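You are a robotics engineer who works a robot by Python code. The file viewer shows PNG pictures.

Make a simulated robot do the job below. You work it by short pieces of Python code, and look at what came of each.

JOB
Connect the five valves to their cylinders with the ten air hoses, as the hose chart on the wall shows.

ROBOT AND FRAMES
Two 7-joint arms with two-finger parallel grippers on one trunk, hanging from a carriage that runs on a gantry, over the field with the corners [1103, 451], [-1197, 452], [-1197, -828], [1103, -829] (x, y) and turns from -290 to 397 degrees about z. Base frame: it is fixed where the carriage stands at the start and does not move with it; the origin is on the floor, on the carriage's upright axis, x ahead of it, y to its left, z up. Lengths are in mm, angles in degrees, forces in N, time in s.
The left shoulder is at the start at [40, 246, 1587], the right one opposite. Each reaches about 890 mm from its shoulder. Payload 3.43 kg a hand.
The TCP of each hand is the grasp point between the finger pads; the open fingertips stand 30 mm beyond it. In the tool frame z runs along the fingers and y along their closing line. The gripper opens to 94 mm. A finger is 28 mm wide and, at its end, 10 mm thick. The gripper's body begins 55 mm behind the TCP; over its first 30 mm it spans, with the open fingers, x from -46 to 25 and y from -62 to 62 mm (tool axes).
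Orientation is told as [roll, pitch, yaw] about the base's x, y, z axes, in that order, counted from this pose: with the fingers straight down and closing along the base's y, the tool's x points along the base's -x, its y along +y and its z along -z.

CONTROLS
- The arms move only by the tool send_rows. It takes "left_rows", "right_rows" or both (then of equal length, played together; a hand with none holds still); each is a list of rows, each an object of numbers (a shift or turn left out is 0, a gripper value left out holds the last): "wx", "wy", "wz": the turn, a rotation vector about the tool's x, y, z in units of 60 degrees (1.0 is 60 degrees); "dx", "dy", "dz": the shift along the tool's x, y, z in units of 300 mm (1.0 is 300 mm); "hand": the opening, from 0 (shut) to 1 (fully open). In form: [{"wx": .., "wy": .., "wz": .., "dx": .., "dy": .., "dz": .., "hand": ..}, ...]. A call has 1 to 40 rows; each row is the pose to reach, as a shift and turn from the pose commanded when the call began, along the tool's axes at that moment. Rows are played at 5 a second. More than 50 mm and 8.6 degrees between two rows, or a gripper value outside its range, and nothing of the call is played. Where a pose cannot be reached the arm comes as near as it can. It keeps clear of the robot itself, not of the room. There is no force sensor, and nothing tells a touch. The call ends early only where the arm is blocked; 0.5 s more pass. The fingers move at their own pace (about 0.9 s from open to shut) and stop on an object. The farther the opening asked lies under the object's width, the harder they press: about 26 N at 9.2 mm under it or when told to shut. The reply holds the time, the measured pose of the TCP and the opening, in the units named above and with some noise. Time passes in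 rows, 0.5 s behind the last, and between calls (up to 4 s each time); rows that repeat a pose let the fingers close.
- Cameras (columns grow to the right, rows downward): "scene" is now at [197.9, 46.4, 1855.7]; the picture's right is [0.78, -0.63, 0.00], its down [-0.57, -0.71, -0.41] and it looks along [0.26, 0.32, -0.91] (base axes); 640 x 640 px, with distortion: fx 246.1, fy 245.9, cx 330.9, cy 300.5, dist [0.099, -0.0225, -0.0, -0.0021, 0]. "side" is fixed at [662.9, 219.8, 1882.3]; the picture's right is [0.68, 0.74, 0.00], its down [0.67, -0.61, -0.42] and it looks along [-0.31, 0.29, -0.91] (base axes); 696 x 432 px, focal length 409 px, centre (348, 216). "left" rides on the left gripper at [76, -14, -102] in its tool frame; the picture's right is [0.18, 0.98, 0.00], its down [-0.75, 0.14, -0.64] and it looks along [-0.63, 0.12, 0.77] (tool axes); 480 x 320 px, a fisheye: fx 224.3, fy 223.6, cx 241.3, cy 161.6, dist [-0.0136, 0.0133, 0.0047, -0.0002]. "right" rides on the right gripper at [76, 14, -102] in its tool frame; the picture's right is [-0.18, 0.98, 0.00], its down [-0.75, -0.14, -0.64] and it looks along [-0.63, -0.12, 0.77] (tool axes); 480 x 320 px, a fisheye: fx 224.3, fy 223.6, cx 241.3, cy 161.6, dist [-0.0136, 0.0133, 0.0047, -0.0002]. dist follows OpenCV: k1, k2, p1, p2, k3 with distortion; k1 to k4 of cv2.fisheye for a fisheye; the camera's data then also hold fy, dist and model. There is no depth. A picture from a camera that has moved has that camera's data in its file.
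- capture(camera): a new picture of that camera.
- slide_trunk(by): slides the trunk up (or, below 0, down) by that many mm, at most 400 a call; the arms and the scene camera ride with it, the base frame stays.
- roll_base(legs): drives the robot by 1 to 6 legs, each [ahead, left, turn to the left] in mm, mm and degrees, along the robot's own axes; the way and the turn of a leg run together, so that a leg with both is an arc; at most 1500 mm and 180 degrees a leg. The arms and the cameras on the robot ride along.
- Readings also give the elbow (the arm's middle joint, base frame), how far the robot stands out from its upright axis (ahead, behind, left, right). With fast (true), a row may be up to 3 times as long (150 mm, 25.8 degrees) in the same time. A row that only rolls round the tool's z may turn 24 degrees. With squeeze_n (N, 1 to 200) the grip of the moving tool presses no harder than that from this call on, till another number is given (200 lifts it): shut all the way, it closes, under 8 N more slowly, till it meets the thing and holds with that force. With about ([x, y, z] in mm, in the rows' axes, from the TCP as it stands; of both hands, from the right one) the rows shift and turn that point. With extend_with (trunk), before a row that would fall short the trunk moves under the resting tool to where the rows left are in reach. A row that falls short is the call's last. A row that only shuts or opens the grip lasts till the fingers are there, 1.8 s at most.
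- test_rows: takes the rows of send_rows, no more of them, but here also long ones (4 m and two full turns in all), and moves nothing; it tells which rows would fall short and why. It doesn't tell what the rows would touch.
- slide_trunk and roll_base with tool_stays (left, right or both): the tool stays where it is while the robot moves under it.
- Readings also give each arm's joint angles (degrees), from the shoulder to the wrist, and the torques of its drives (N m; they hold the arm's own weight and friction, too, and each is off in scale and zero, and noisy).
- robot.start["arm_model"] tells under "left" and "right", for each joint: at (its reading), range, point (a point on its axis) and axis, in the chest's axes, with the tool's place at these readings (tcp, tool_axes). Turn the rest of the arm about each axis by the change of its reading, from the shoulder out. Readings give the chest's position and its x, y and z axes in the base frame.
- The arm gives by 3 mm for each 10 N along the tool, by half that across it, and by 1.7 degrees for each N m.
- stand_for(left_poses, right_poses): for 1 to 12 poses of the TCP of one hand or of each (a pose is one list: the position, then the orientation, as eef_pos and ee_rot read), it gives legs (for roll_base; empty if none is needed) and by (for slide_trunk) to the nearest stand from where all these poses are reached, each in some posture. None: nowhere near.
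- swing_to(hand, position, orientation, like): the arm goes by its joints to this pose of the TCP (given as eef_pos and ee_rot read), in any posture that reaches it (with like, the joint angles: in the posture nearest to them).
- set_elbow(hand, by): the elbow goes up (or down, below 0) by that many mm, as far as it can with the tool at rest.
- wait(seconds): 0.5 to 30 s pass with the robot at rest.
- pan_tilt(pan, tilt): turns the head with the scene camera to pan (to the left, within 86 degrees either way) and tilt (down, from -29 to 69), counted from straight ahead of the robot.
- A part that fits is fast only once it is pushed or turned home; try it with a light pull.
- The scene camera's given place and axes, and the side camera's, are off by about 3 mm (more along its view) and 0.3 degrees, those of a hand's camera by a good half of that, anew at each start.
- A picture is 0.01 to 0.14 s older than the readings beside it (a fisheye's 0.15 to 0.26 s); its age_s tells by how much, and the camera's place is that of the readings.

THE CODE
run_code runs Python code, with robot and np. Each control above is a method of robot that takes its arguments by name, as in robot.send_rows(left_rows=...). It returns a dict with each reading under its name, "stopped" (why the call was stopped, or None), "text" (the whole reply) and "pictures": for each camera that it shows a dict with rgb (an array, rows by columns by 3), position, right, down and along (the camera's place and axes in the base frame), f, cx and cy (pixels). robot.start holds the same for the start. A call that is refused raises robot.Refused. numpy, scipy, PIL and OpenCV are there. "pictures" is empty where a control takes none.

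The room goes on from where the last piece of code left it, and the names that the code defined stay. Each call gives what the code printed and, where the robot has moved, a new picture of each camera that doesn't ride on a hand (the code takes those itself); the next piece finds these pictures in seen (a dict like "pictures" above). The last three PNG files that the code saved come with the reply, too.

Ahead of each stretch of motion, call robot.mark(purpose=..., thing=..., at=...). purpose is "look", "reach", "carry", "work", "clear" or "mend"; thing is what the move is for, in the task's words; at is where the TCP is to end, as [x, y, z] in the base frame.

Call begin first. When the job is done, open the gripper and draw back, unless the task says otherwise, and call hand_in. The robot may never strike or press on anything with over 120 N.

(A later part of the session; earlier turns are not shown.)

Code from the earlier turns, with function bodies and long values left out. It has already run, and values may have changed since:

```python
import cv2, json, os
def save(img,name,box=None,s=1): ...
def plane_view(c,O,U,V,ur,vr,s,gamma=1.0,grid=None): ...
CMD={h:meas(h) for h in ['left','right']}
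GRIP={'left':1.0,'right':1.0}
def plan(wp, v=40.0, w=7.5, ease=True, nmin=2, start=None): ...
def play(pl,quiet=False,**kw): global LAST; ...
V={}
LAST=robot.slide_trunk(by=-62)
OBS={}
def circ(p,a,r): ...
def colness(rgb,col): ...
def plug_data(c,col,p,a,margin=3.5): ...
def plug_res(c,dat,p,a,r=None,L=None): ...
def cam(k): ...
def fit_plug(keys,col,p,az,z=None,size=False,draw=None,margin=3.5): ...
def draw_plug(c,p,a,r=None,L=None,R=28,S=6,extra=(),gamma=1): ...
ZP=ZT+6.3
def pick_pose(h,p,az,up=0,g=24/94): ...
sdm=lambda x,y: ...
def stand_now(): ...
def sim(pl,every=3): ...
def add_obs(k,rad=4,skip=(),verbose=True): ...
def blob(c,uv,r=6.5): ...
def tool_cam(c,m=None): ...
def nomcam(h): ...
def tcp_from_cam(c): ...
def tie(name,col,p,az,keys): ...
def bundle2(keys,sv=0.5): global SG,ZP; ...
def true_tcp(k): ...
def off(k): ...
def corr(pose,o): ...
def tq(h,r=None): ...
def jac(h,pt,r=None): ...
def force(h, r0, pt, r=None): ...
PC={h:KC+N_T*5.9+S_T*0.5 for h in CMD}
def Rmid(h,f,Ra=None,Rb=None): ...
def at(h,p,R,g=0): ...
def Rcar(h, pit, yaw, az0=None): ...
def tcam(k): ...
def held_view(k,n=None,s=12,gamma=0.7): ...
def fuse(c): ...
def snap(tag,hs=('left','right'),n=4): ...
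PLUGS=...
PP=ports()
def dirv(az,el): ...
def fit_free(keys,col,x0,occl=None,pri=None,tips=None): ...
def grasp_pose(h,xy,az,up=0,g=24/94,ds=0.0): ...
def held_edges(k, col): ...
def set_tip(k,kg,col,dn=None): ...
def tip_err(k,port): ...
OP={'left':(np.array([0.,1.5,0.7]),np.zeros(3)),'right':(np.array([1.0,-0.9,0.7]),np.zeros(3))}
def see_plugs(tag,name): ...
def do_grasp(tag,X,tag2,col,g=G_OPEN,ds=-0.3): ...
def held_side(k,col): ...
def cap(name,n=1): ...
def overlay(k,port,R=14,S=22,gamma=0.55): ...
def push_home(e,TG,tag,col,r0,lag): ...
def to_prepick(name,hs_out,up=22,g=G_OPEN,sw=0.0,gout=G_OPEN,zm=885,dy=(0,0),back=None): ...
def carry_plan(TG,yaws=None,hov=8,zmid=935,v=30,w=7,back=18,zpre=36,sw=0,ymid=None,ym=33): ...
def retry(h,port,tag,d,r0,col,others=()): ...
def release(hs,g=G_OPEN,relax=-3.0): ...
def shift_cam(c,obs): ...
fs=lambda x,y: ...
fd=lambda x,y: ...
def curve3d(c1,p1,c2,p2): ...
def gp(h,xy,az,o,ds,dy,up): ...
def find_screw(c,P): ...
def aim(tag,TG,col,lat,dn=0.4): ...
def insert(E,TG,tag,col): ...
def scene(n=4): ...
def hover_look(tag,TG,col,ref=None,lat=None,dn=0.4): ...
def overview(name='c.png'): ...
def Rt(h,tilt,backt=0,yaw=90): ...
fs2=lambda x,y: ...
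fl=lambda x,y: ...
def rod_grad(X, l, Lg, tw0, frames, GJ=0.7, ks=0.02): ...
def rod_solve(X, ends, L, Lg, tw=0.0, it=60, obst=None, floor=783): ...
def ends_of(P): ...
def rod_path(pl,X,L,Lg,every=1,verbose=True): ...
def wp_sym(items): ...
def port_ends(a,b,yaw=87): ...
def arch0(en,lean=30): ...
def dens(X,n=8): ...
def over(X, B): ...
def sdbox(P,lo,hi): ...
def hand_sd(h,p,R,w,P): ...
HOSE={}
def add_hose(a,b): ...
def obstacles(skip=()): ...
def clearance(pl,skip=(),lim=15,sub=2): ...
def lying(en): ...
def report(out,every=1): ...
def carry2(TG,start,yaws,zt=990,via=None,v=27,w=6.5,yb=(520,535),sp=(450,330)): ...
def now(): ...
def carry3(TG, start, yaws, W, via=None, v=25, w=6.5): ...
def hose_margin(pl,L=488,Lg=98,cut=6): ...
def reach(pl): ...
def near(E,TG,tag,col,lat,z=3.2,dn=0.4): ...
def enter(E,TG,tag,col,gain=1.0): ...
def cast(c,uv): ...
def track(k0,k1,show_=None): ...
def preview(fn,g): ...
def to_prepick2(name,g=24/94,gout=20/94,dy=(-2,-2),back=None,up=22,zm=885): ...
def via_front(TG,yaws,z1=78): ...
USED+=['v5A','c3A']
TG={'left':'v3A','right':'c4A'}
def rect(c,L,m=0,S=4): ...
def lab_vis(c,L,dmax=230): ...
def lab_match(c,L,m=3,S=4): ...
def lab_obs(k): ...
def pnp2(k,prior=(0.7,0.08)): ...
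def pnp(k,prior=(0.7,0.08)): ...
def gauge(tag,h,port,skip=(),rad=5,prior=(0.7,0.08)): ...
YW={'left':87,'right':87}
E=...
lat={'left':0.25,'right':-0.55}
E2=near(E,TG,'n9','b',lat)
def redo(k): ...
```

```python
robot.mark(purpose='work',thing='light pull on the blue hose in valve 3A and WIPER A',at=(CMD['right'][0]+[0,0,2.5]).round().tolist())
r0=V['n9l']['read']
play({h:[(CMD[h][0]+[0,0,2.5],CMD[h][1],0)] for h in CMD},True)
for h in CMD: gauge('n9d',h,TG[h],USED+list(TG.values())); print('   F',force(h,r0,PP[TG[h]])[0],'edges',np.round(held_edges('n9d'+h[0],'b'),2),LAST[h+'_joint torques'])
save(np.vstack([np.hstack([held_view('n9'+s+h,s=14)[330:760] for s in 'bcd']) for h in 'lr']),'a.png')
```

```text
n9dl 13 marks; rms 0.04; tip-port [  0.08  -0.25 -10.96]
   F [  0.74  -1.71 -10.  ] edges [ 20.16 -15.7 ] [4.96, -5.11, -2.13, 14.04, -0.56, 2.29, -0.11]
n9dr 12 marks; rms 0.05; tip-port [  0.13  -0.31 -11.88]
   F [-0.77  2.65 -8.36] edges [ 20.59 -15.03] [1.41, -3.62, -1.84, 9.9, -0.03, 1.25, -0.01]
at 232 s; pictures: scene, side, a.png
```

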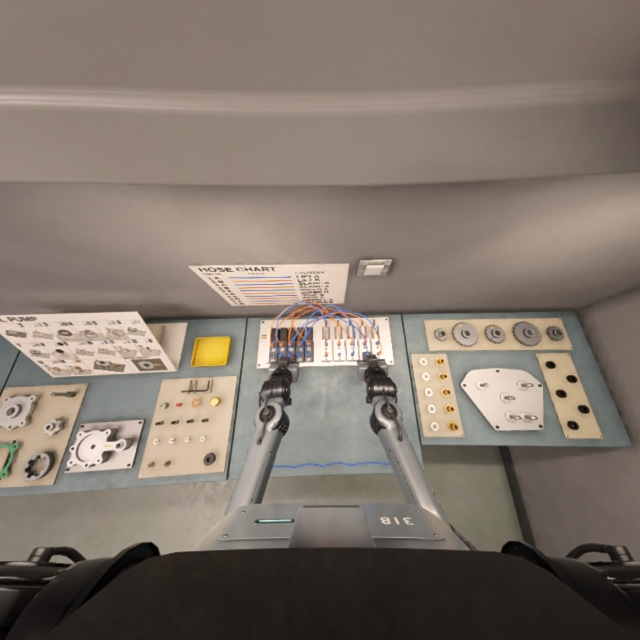

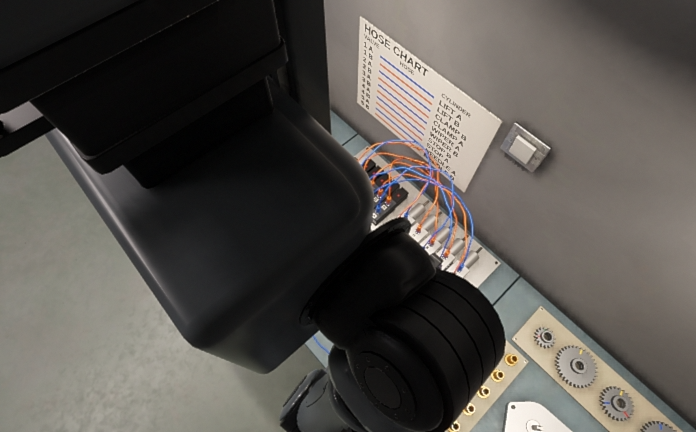

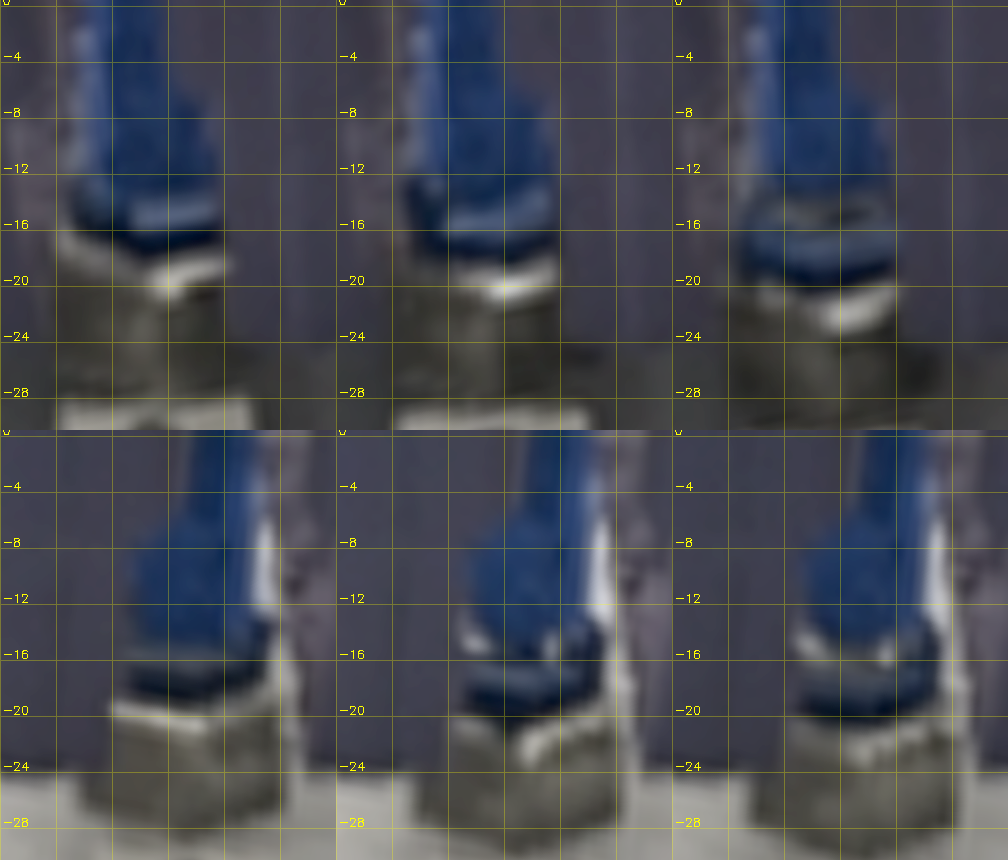

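```python
def seat_view(k,port,s=12,gamma=0.7,R=(-11,11),Z=(-12,30),grid=None):
    c=cam(k); P=PP[port]; d=P-c['position']; d[2]=0; d/=np.linalg.norm(d); u=np.array([d[1],-d[0],0])
    im=plane_view(c,P,u,(0,0,1),R,Z,s,gamma,grid); cv2.putText(im,k+' '+port,(4,im.shape[0]-6),0,0.5,(255,255,0),1); return im
rows=[[('h7r','c1A'),('h7r','c2B'),('h7r','c3B'),('n7cr','c1A'),('n7cr','c2B'),('n7cr','c3B')],[('n9dr','c3A'),('n9dr','c5A'),('n9dl','v2A'),('n9dl','v4A'),('n9dl','v5A'),('h7r','c2A')]]
save(np.vstack([np.hstack([seat_view(k,p) for k,p in r_]) for r_ in rows]),'a.png')
```

```text
at 232 s; pictures: a.png
```

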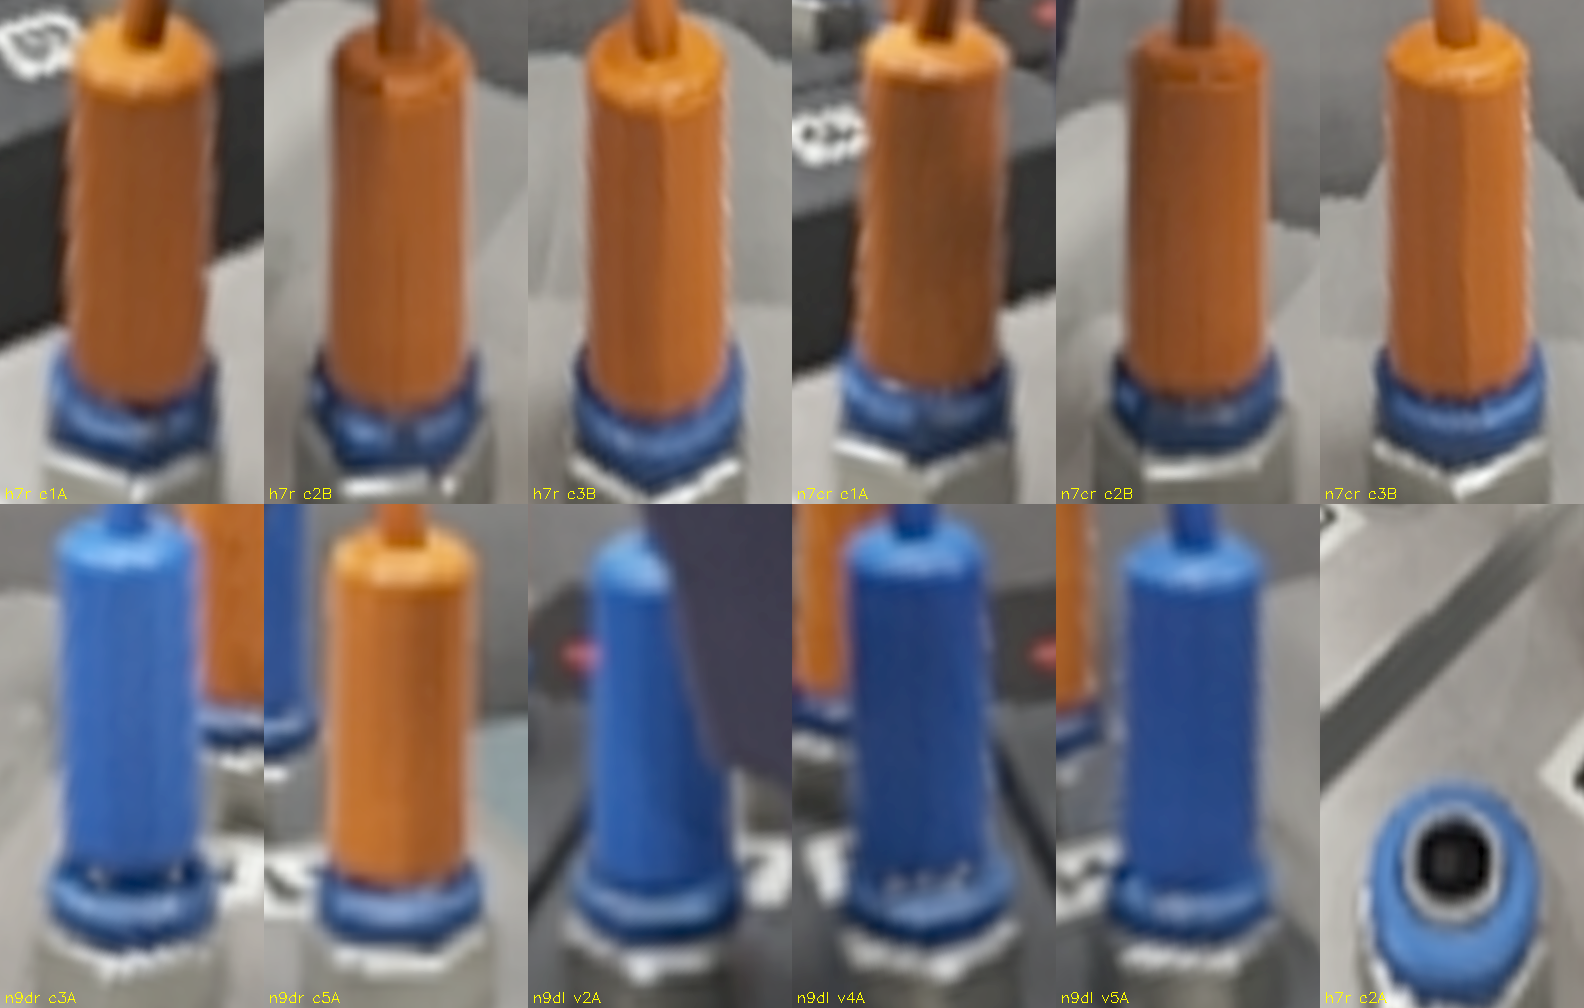

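```python
robot.mark(purpose='mend',thing='blue hose in valve 3A and WIPER A, push home',at=(CMD['right'][0]+[0,0,-14.3]).round().tolist())
PH={h:CMD[h][0]-[0,0,6.3] for h in CMD}
play(plan({h:[(PH[h]+[0,0,-8.0],CMD[h][1],0)] for h in CMD},v=4.5),True)
for h in CMD: gauge('n9e',h,TG[h],USED+list(TG.values())); print('   F',force(h,r0,PP[TG[h]])[0],'edges',np.round(held_edges('n9e'+h[0],'b'),2),LAST[h+'_joint torques'])
save(np.vstack([np.hstack([held_view('n9'+s+h,s=10)[40:580] for s in 'bcde']) for h in 'lr']),'a.png')
```

```text
n9el 15 marks; rms 0.07; tip-port [  0.12   0.21 -13.18]
   F [ -2.08 -12.77  24.58] edges [ 17.91 -15.7 ] [1.51, -2.73, -0.56, 3.06, -0.61, -0.34, -0.05]
n9er 12 marks; rms 0.06; tip-port [  0.08  -0.09 -13.36]
   F [ 1.42 -3.84 19.86] edges [ 18.84 -15.02] [-2.79, -1.96, -0.71, 0.07, -0.25, -1.42, -0.02]
at 233 s; pictures: scene, side, a.png
```

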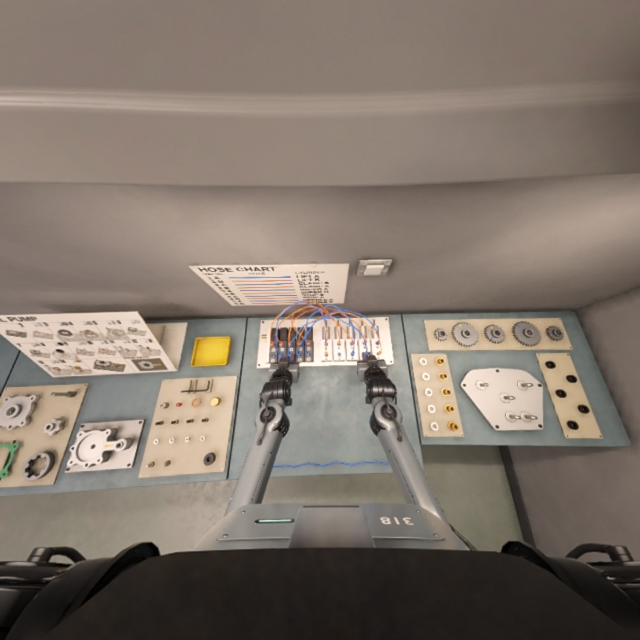

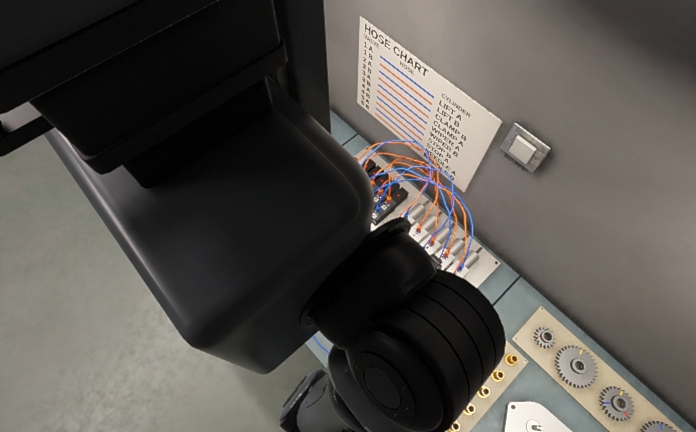

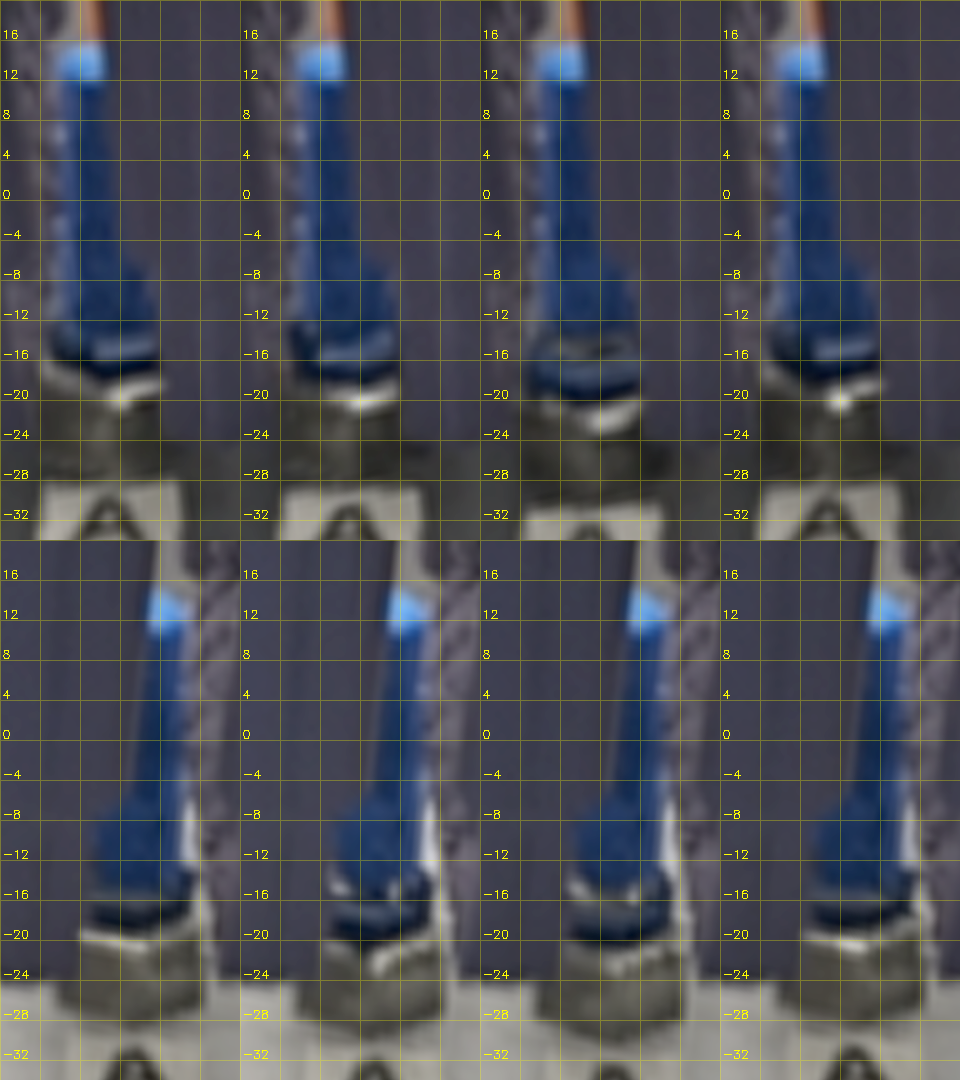

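```python
robot.mark(purpose='work',thing='light pull on the blue hose in valve 3A and WIPER A',at=(PH['right']+[0,0,6.3]).round().tolist())
play(plan({h:[(PH[h]+[0,0,6.5],CMD[h][1],0)] for h in CMD},v=6),True)
for h in CMD: gauge('n9f',h,TG[h],USED+list(TG.values())); print('   F',force(h,r0,PP[TG[h]])[0],'edges',np.round(held_edges('n9f'+h[0],'b'),2),LAST[h+'_joint torques'])
save(np.vstack([np.hstack([held_view('n9'+s+h,s=10)[40:580] for s in 'bcdef']) for h in 'lr']),'a.png')
```

```text
n9fl 13 marks; rms 0.05; tip-port [ 0.14  0.29 -8.39]
   F [ 0.23 -1.26 -3.71] edges [ 14.28 -15.61] [2.62, -3.93, -1.79, 11.2, -0.52, 1.38, 0.0]
n9fr 12 marks; rms 0.06; tip-port [  0.    -0.08 -10.93]
   F [-0.31  2.18 -6.46] edges [ 21.37 -15.04] [1.88, -4.06, -1.86, 9.44, -0.13, 0.99, 0.0]
at 235 s; pictures: scene, side, a.png
```

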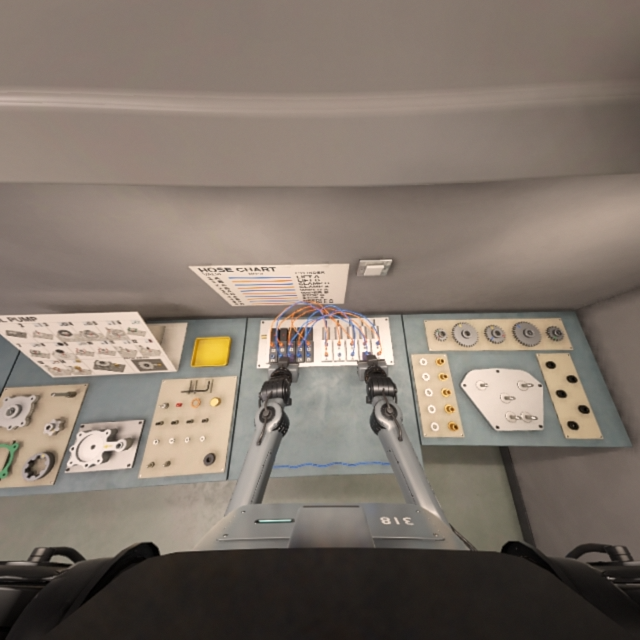

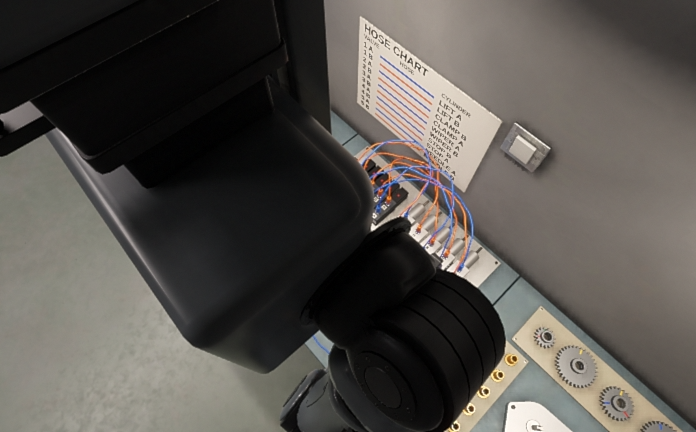

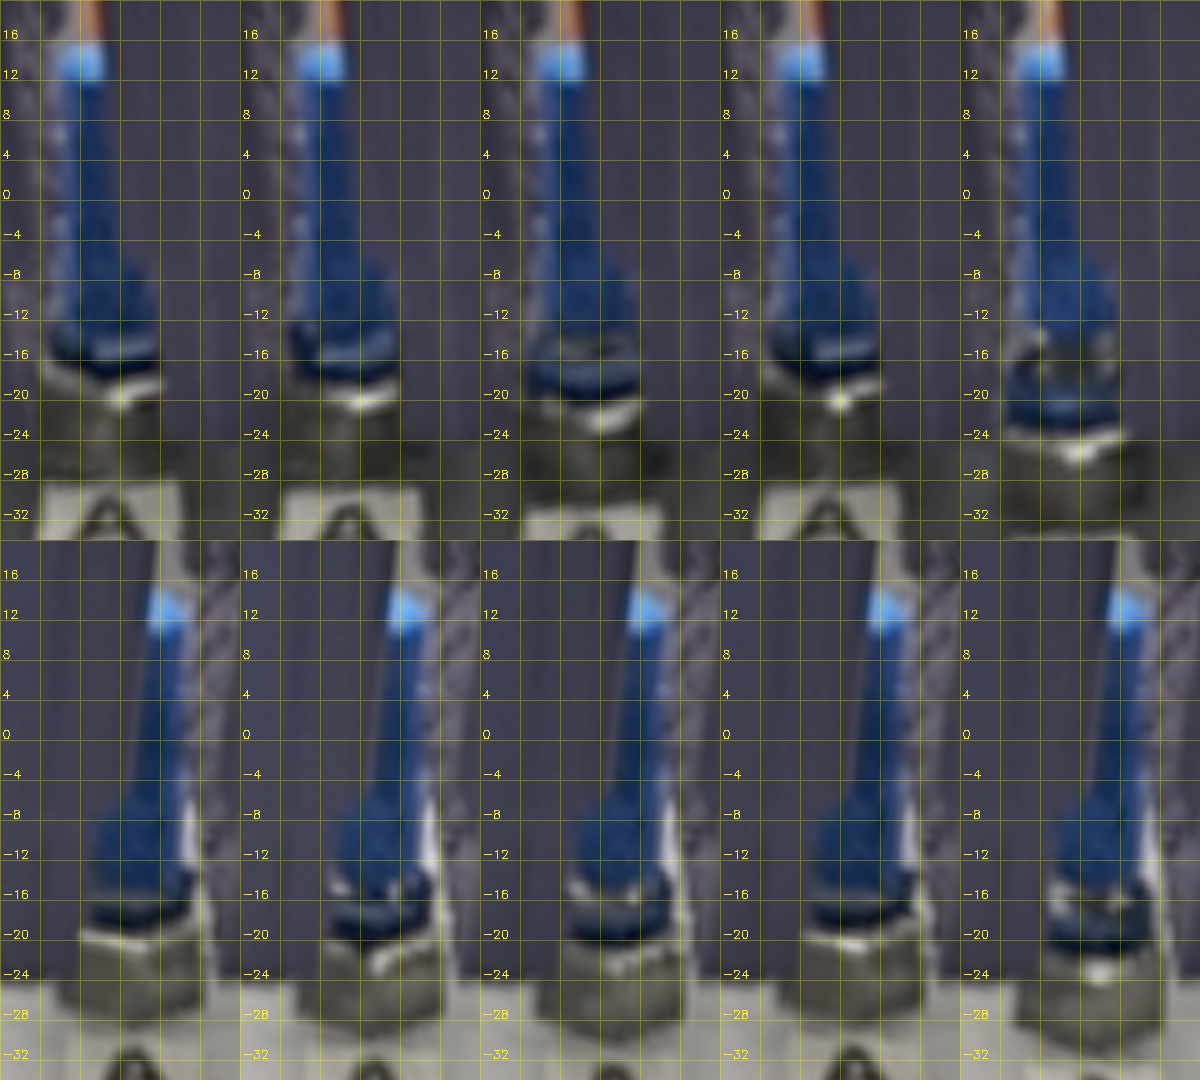

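```python
robot.mark(purpose='mend',thing='blue hose in valve 3A and WIPER A, push home',at=(PH['right']+[0,0,-6]).round().tolist())
play(plan({h:[(PH[h]+[0,0,-6.0],CMD[h][1],0)] for h in CMD},v=4.5),True)
for h in CMD: gauge('n9g',h,TG[h],USED+list(TG.values())); print('   F',force(h,r0,PP[TG[h]])[0],'edges',np.round(held_edges('n9g'+h[0],'b'),2),LAST[h+'_joint torques'])
save(np.vstack([np.hstack([held_view('n9'+s+h,s=10)[40:580] for s in 'befg']) for h in 'lr']),'a.png')
```

```text
n9gl 15 marks; rms 0.06; tip-port [  0.12   0.31 -13.13]
   F [-1.55 -8.22 17.72] edges [ 17.85 -15.7 ] [0.66, -4.03, -0.95, 4.29, -0.53, -0.21, -0.1]
n9gr 12 marks; rms 0.07; tip-port [  0.01   0.05 -13.44]
   F [ 0.63 -1.56 13.64] edges [ 18.83 -14.98] [-2.44, -1.8, -0.54, 2.06, -0.14, -0.99, -0.01]
at 236 s; pictures: scene, side, a.png
```

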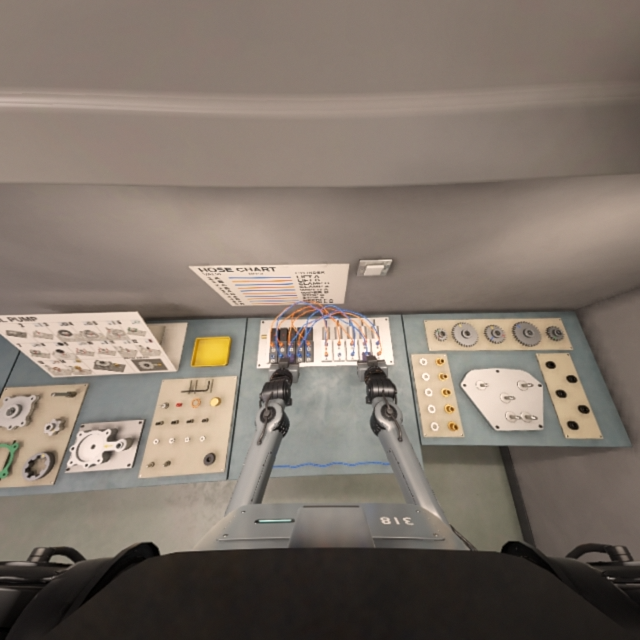

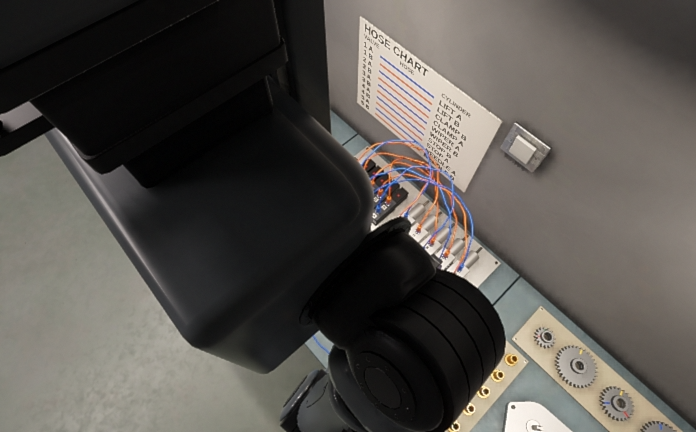

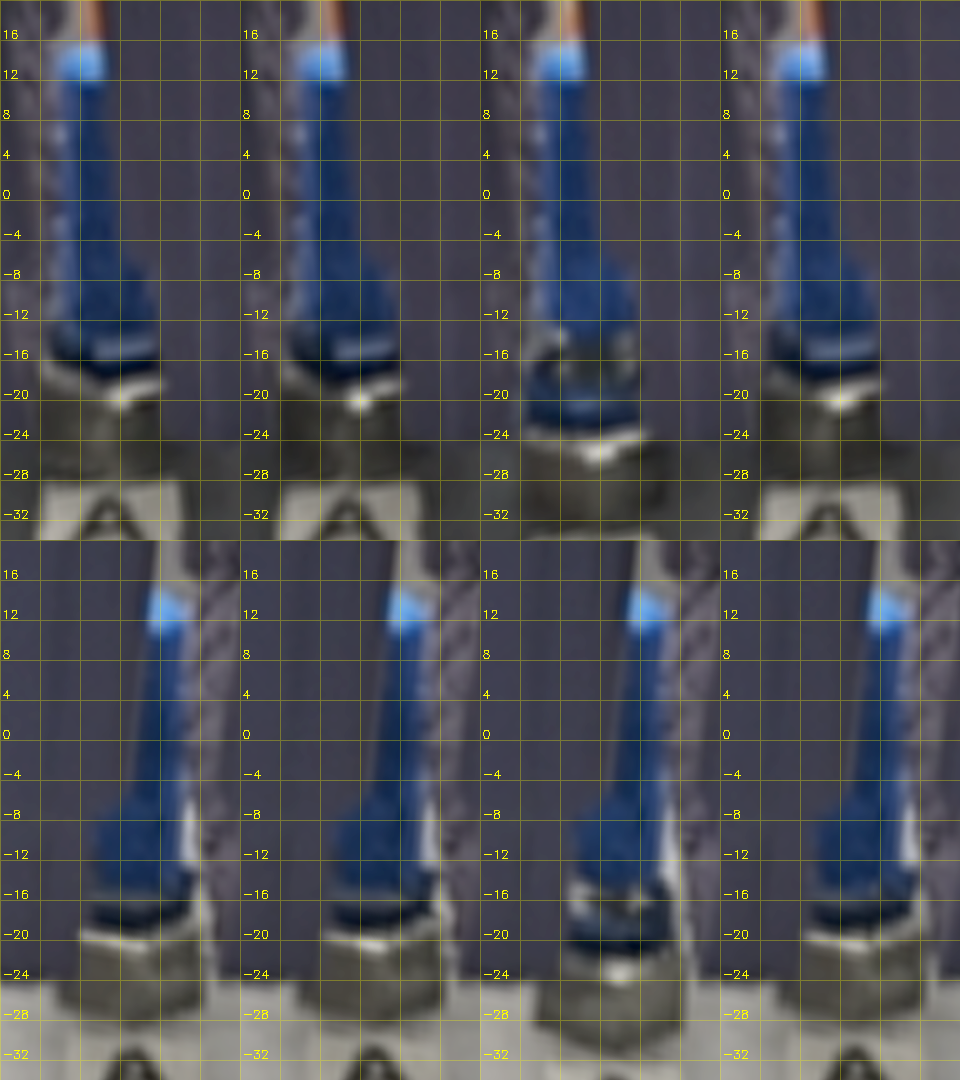

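```python
USED+=['v3A','c4A']; add_hose('v3A','c4A')
def to_prepick3(name,g=24/94,gout=19/94,dy=(-2,-2),up=22,zm=885,pit=5):
    wp={}
    for i,h in enumerate(CMD):
        xy=np.array(PLUGS[name+('L' if h=='left' else 'R')])+[0,dy[i]]; az=180 if h=='left' else 0
        p0,Q0=CMD[h]; end=corr(grasp_pose(h,xy,az,up,g,1.3),OP[h]); end=at(h,end[0]+end[1]@PC[h],Rcar(h,pit,0),g); c0=p0+Q0@PC[h]; c1=np.r_[xy,ZP+up]
        out=-Q0[:,2]*45; c0=c0+out; m=c0+(c1-c0)*0.7; m[2]=zm; m[1]=min(m[1],560)
        wp[h]=[(p0+out*0.45,Q0,gout),(p0+out,Q0,gout),at(h,m,Rcar(h,50,26),g),end]
    return plan(wp,v=35,w=7)
C0=dict(CMD); G0=dict(GRIP)
for h in CMD: CMD[h]=(C0[h][0]+[0,0,4.5],C0[h][1]); GRIP[h]=19/94
pl=to_prepick3('b5'); clearance(pl,skip=['v3A','c4A'],lim=10,sub=4); CMD.update(C0); GRIP.update(G0); sim(pl,3)
if reach(pl):
    robot.mark(purpose='clear',thing='blue hose in valve 3A and WIPER A',at=(CMD['right'][0]+[0,0,4.5]).round().tolist())
    release(['left','right'],19/94,relax=4.5)
    pl=to_prepick3('b5')
    robot.mark(purpose='reach',thing='blue hose for valve 1A to LIFT A',at=pl['right'][-1][0].round().tolist())
    r=play(pl)
    X=see_plugs('p11','b5')
    overview()
```

```text
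left [((5.9, 0, [246.0, 627.0, 863.0]), ('finger', 'plug v2A')), ((7.2, 0, [246.0, 627.0, 851.0]), ('tip', 'plug v2A'))]
right []
left 0 tcp [278. 600. 876.] q [-27.  -5. -11.  91.  12. -29.  -7.] e 0.0 m 18 elbow [ 212.  185. 1213.] w5 [ 273.  421. 1067.] w6 [ 272.  492. 1032.]
left 3 tcp [265. 527. 908.] q [-37.   8. -19. 105.  14. -36.  -2.] e 0.0 m 29 elbow [ 137.  133. 1241.] w5 [ 240.  359. 1102.] w6 [ 251.  430. 1071.]
left 6 tcp [242. 470. 911.] q [-40.  22. -22. 111.   2. -46.   3.] e 0.0 m 26 elbow [  56.  135. 1263.] w5 [ 183.  346. 1120.] w6 [ 218.  409. 1089.]
left 9 tcp [222. 424. 912.] q [-38.  32. -24. 113. -13. -56.   7.] e 0.0 m 28 elbow [   4.  158. 1278.] w5 [ 149.  356. 1134.] w6 [ 204.  401. 1100.]
left 12 tcp [206. 375. 913.] q [-34.  40. -34. 114. -18. -66.   6.] e 0.0 m 30 elbow [ -28.  189. 1287.] w5 [ 149.  354. 1137.] w6 [ 214.  380. 1102.]
left 15 tcp [197. 324. 897.] q [-14.  45. -70. 109.   1. -82.   2.] e 0.0 m 33 elbow [ -40.  265. 1270.] w5 [ 191.  319. 1112.] w6 [ 258.  336. 1076.]
left 18 tcp [194. 287. 860.] q [ -4.  33. -87.  92.   0. -96.   5.] e 0.0 m 19 elbow [  19.  298. 1227.] w5 [ 243.  295. 1052.] w6 [ 309.  295. 1011.]
left 21 tcp [194. 268. 832.] q [  -3.   23.  -91.   74.   -3. -102.    6.] e 0.0 m 13 elbow [  77.  297. 1203.] w5 [ 279.  277. 1002.] w6 [340. 268. 954.]
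right 0 tcp [566. 599. 877.] q [-25.  -1. -17.  90.  15. -30.  -4.] e 0.0 m 22 elbow [ 651.  185. 1207.] w5 [ 573.  419. 1066.] w6 [ 572.  490. 1033.]
right 3 tcp [581. 525. 909.] q [-34.  11. -24. 104.  15. -37.   0.] e 0.0 m 32 elbow [ 721.  133. 1234.] w5 [ 607.  357. 1101.] w6 [ 595.  429. 1072.]
right 6 tcp [608. 469. 911.] q [-36.  25. -25. 110.   1. -47.   5.] e 0.0 m 30 elbow [ 800.  134. 1258.] w5 [ 669.  346. 1120.] w6 [ 632.  408. 1089.]
right 9 tcp [632. 423. 912.] q [-35.  35. -27. 113. -16. -56.  10.] e 0.0 m 31 elbow [ 849.  155. 1275.] w5 [ 708.  358. 1134.] w6 [ 651.  400. 1100.]
right 12 tcp [654. 374. 913.] q [-31.  41. -34. 114. -25. -66.  10.] e 0.0 m 30 elbow [ 878.  180. 1284.] w5 [ 711.  358. 1138.] w6 [ 645.  380. 1102.]
right 15 tcp [665. 325. 897.] q [-13.  46. -68. 109.  -6. -81.   4.] e 0.0 m 34 elbow [ 894.  247. 1275.] w5 [ 672.  323. 1114.] w6 [ 604.  336. 1076.]
right 18 tcp [670. 289. 860.] q [ -2.  35. -87.  93.  -5. -95.   7.] e 0.0 m 20 elbow [ 841.  286. 1232.] w5 [ 621.  300. 1053.] w6 [ 555.  297. 1011.]
right 21 tcp [671. 271. 832.] q [  -1.   25.  -91.   75.   -7. -101.    9.] e 0.0 m 14 elbow [ 785.  288. 1206.] w5 [ 586.  283. 1003.] w6 [526. 271. 954.]
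left pos [194.6 268.3 832.6] meas-cmd [ 0.46 -0.1   0.6 ] rot [-0.13  0.2   0.15] w 24.0 q [  -2.   22.  -96.   73.   14. -102.   -6.]
right pos [671.8 270.8 833.4] meas-cmd [ 0.52 -0.33  1.4 ] rot [0.13 0.2  0.05] w 24.3 q [   0.   25. -100.   75.   18. -101.  -10.]
t 242.3 chest [423.5, 266.0, 1525.7] stopped None
p11l [180.35 272.1  786.89 180.23   6.09  24.71] 0.08 vs [180.4 271.9] off [ 0.52 -0.23  0.62] [-0.13  0.18  0.12]
p11r [684.85 271.95 786.89   0.09   5.89  25.57] 0.08 vs [686.  272.2] off [ 0.76 -0.11  1.1 ] [0.1  0.22 0.05]
at 242 s; pictures: scene, side, a.png, c.png
```

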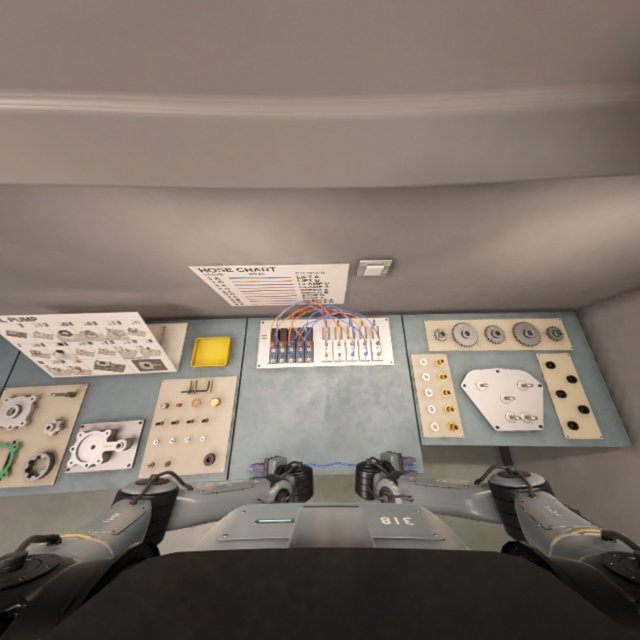

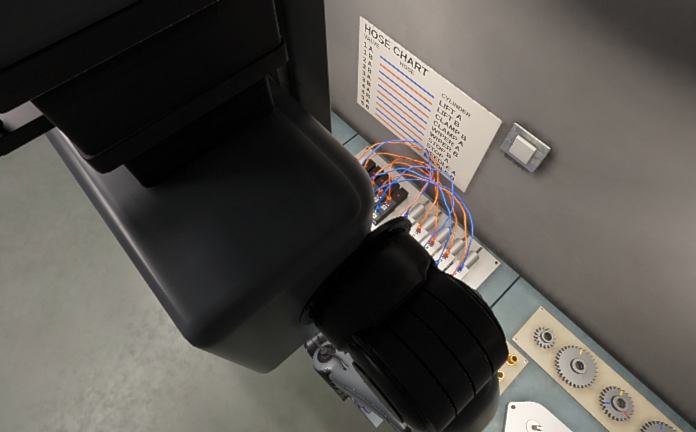

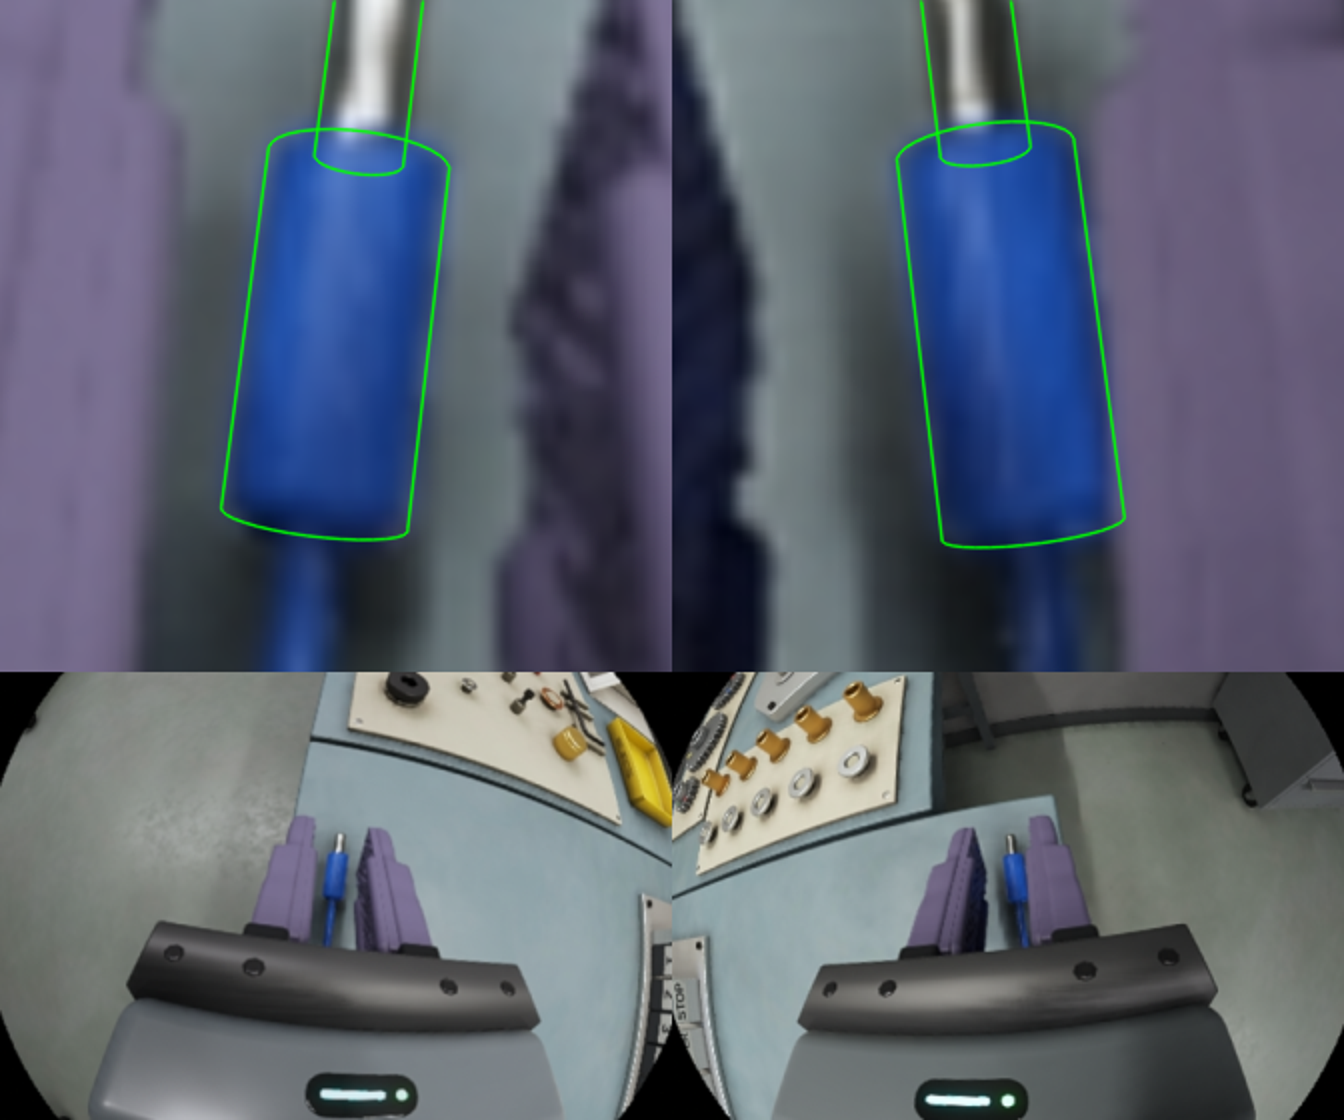

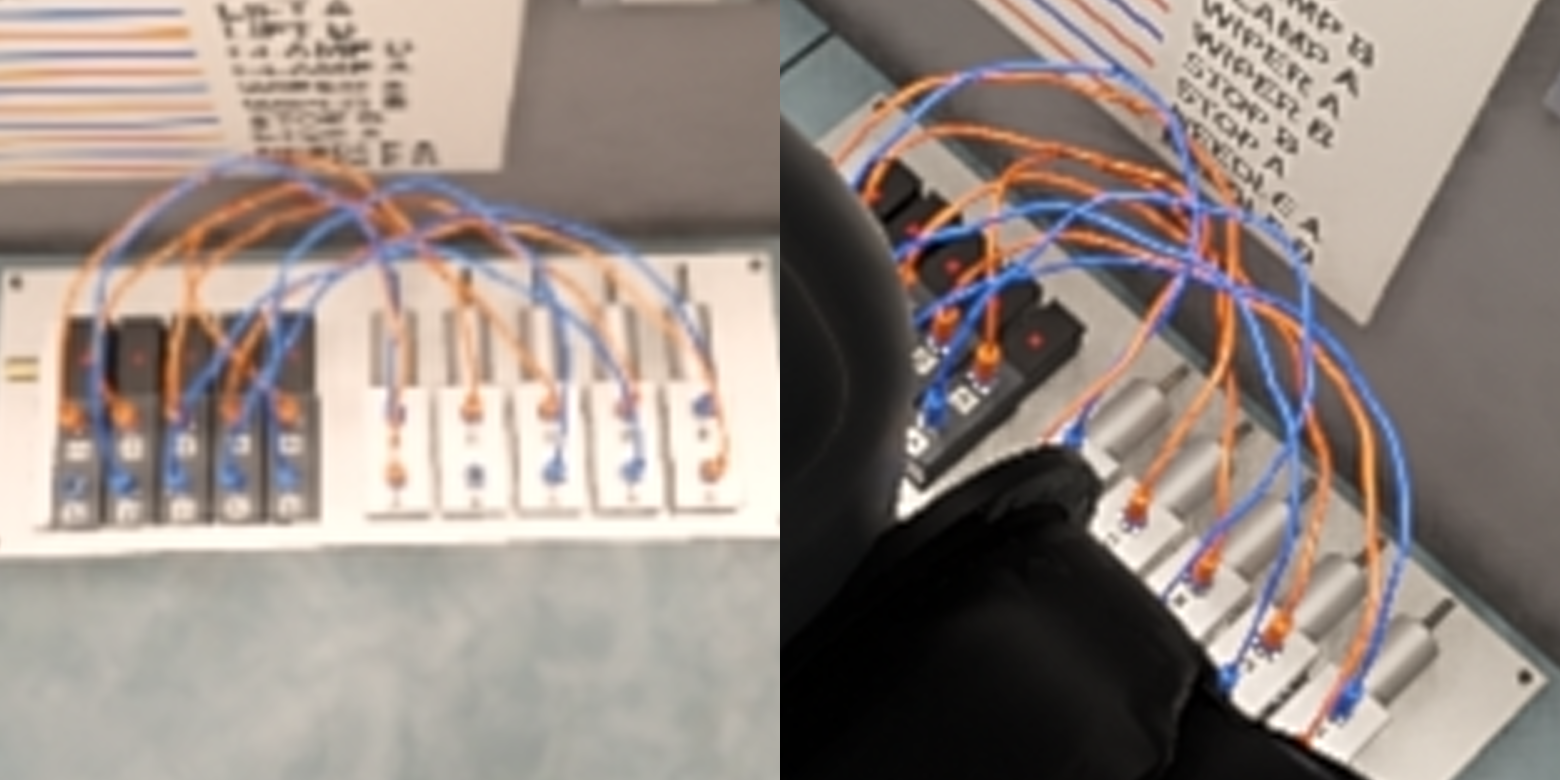

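```python
ZC={'left':808.9,'right':808.6}
for h in X: X[h][1]-=0.5
TG={'left':'v1A','right':'c2A'}
robot.mark(purpose='reach',thing='blue hose for valve 1A to LIFT A',at=grasp_pose('right',X['right'][:2],X['right'][3],0,0,1.3)[0].round().tolist())
okg=do_grasp('p11',X,'g11','b',g=24/94,ds=1.3); print(okg,LAST['stopped'])
save(np.hstack([held_view(k) for k in ('g9l','g11l','g9r','g11r')]),'a.png')
for k in ('v3Ac4A','v5Ac3A','v2Ac1B'):
    Hs=HOSE[k]; Hs[:,2]+=np.clip(Hs[:,2]-905,0,30)*0.9
for W in ([(190,640,450,880,46,32,30),(195,535,540,965,72,56,54)],[(195,645,460,885,45,35,30),(205,545,545,972,70,58,54)],[(195,645,470,890,45,35,30),(200,540,555,965,72,58,54)]):
    wp,pl=carry3(TG,now(),YW,W,via=via_front(TG,YW,85))
    m,out=hose_margin(pl,cut=6); print(W,m,len(pl['left']),reach(pl)); clearance(pl,skip=list(TG.values()),lim=12)
```

```text
left pos [196.7 272.7 808.7] meas-cmd [ 1.12  0.8  -0.2 ] rot [-0.13 -0.02 -0.01] w 10.6 q [  -3.   15.  -94.   61.   13. -100.   -6.]
right pos [669.7 271.7 809.2] meas-cmd [1.35 0.17 0.6 ] rot [0.1  0.22 0.06] w 10.4 q [  -1.   18.  -97.   62.   16. -100.  -10.]
t 244.3 chest [423.5, 266.1, 1525.6] stopped None
left force [ 0.21 -0.02  3.79] dq6 0.61 tcp z 808.95 edges [ 15.05 -15.33]
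right force [-0.55  0.03  0.45] dq6 -0.02 tcp z 809.01 edges [ 16.18 -14.53]
True None
[(190, 640, 450, 880, 46, 32, 30), (195, 535, 540, 965, 72, 56, 54)] (1, 'v3Ac4A', 19) 27 True
left []
right []
[(195, 645, 460, 885, 45, 35, 30), (205, 545, 545, 972, 70, 58, 54)] (3, 'v3Ac4A', 19) 27 True
left []
right []
[(195, 645, 470, 890, 45, 35, 30), (200, 540, 555, 965, 72, 58, 54)] (-3, 'v3Ac4A', 19) 28 True
left []
right []
at 244 s; pictures: scene, side, a.png
```

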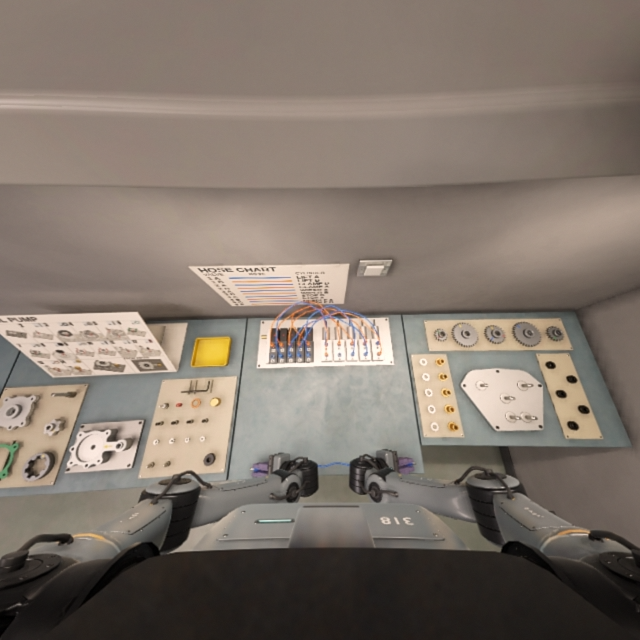

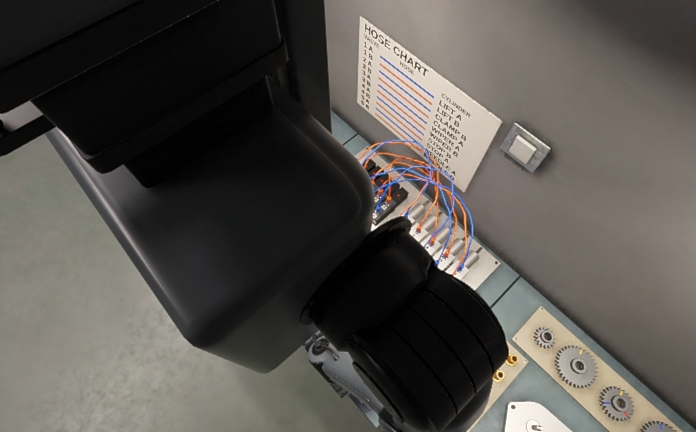

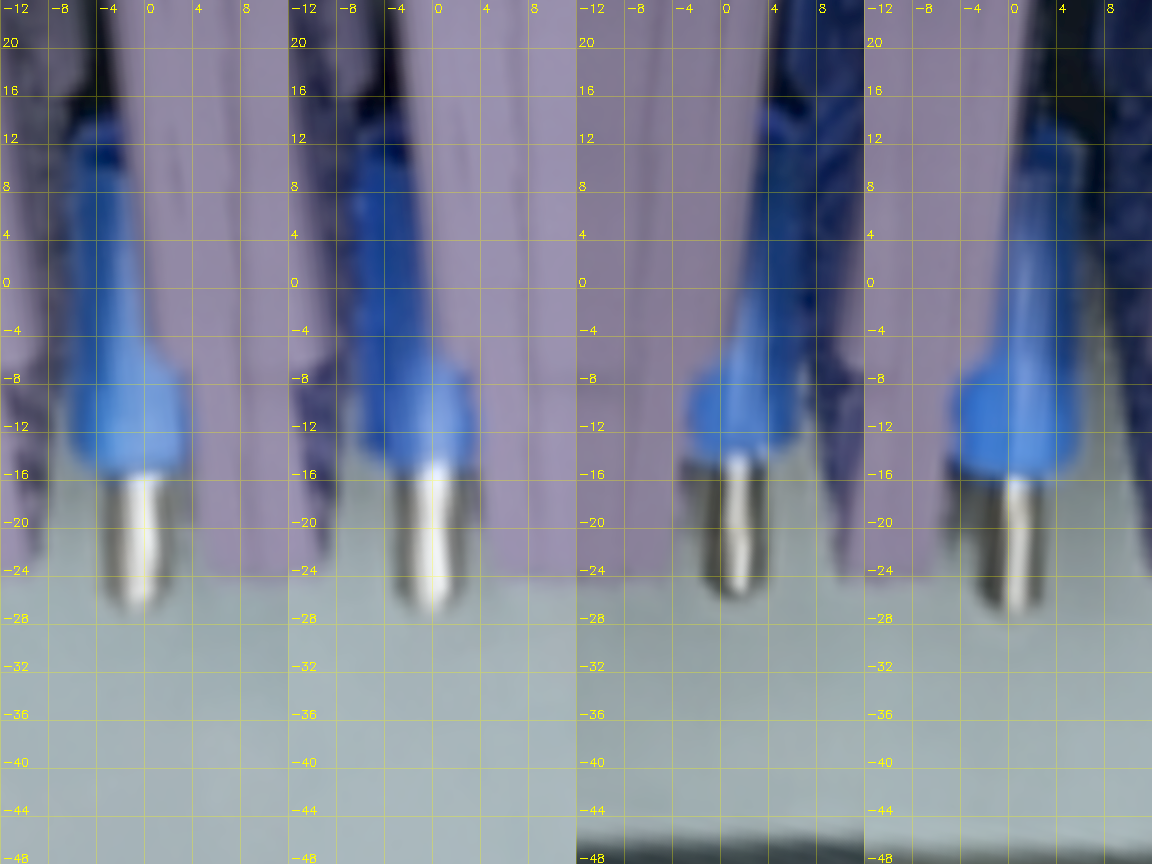

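```python
snap('g11',n=3)
wp,pl=carry3(TG,now(),YW,[(195,645,455,885,46,34,30),(203,540,542,972,72,58,54)],via=via_front(TG,YW,92))
if not reach(pl): wp,pl=carry3(TG,now(),YW,[(195,645,460,885,45,35,30),(205,545,545,972,70,58,54)],via=via_front(TG,YW,88)); print('second')
print(hose_margin(pl,cut=6)[0]); sim({h:pl[h][:5] for h in pl},2)
if reach(pl):
    robot.mark(purpose='carry',thing='blue hose for valve 1A to LIFT A',at=pl['right'][-1][0].round().tolist())
    r=play(pl)
    if not r['stopped']:
        lat={'left':0.2,'right':-0.6}
        E=hover_look('h10',TG,'b','g11',lat=lat)
    overview()
```

```text
(7, 'v3Ac4A', 19)
left 0 tcp [196. 271. 814.] q [  -3.   18.  -95.   65.   12. -101.   -5.] e 0.0 m 14 elbow [ 105.  297. 1194.] w5 [291. 264. 980.] w6 [348. 271. 928.]
left 2 tcp [196. 271. 847.] q [ -1.  28. -96.  84.  12. -99.  -4.] e 0.0 m 16 elbow [  46.  306. 1212.] w5 [ 261.  266. 1030.] w6 [325. 272. 987.]
left 4 tcp [196. 307. 870.] q [ -4.  37. -87.  97.  12. -93.  -6.] e 0.0 m 22 elbow [   0.  301. 1236.] w5 [ 231.  299. 1069.] w6 [ 297.  316. 1031.]
right 0 tcp [668. 271. 814.] q [  -1.   19.  -98.   66.   16. -100.   -9.] e 0.0 m 15 elbow [ 754.  290. 1196.] w5 [572. 258. 979.] w6 [515. 271. 926.]
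right 2 tcp [667. 271. 847.] q [   1.   30. -100.   85.   15.  -98.   -8.] e 0.0 m 17 elbow [ 814.  298. 1217.] w5 [ 602.  261. 1031.] w6 [538. 271. 987.]
right 4 tcp [664. 307. 870.] q [ -1.  38. -90.  98.  15. -92. -11.] e 0.0 m 23 elbow [ 856.  290. 1240.] w5 [ 628.  293. 1070.] w6 [ 564.  314. 1031.]
left pos [211.1 604.4 892.9] meas-cmd [ 0.48  0.09 -0.95] rot [ 0.01  0.16 -0.29] w 10.5 q [-28.   8. -11.  97.   7. -33.   7.]
right pos [466.8 603.1 893.4] meas-cmd [-0.38 -1.14 -0.45] rot [-0.    0.08  0.06] w 10.4 q [-22. -10. -27.  85.  29. -29. -10.]
t 251.4 chest [423.6, 266.0, 1525.4] stopped None
h10l front 15.04 back -14.55 len 29.59 dn 0.40
  marks 13 rms 0.15 dv [ 0.4   0.3  -0.31 -0.02 -0.02  0.05] sd [0.19 0.21 0.21] tip-port [0.93 0.16 8.32]
h10r front 15.64 back -14.07 len 29.71 dn 0.40
  marks 14 rms 0.05 dv [ 0.55  0.35 -0.31  0.   -0.05 -0.03] sd [0.16 0.16 0.17] tip-port [ 0.83 -0.4   7.02]
left axis [-0.13 -0.1 ] w 10.5
right axis [-0.03 -0.03] w 10.4
at 252 s; pictures: scene, side, a.png, b.png, c.png
```

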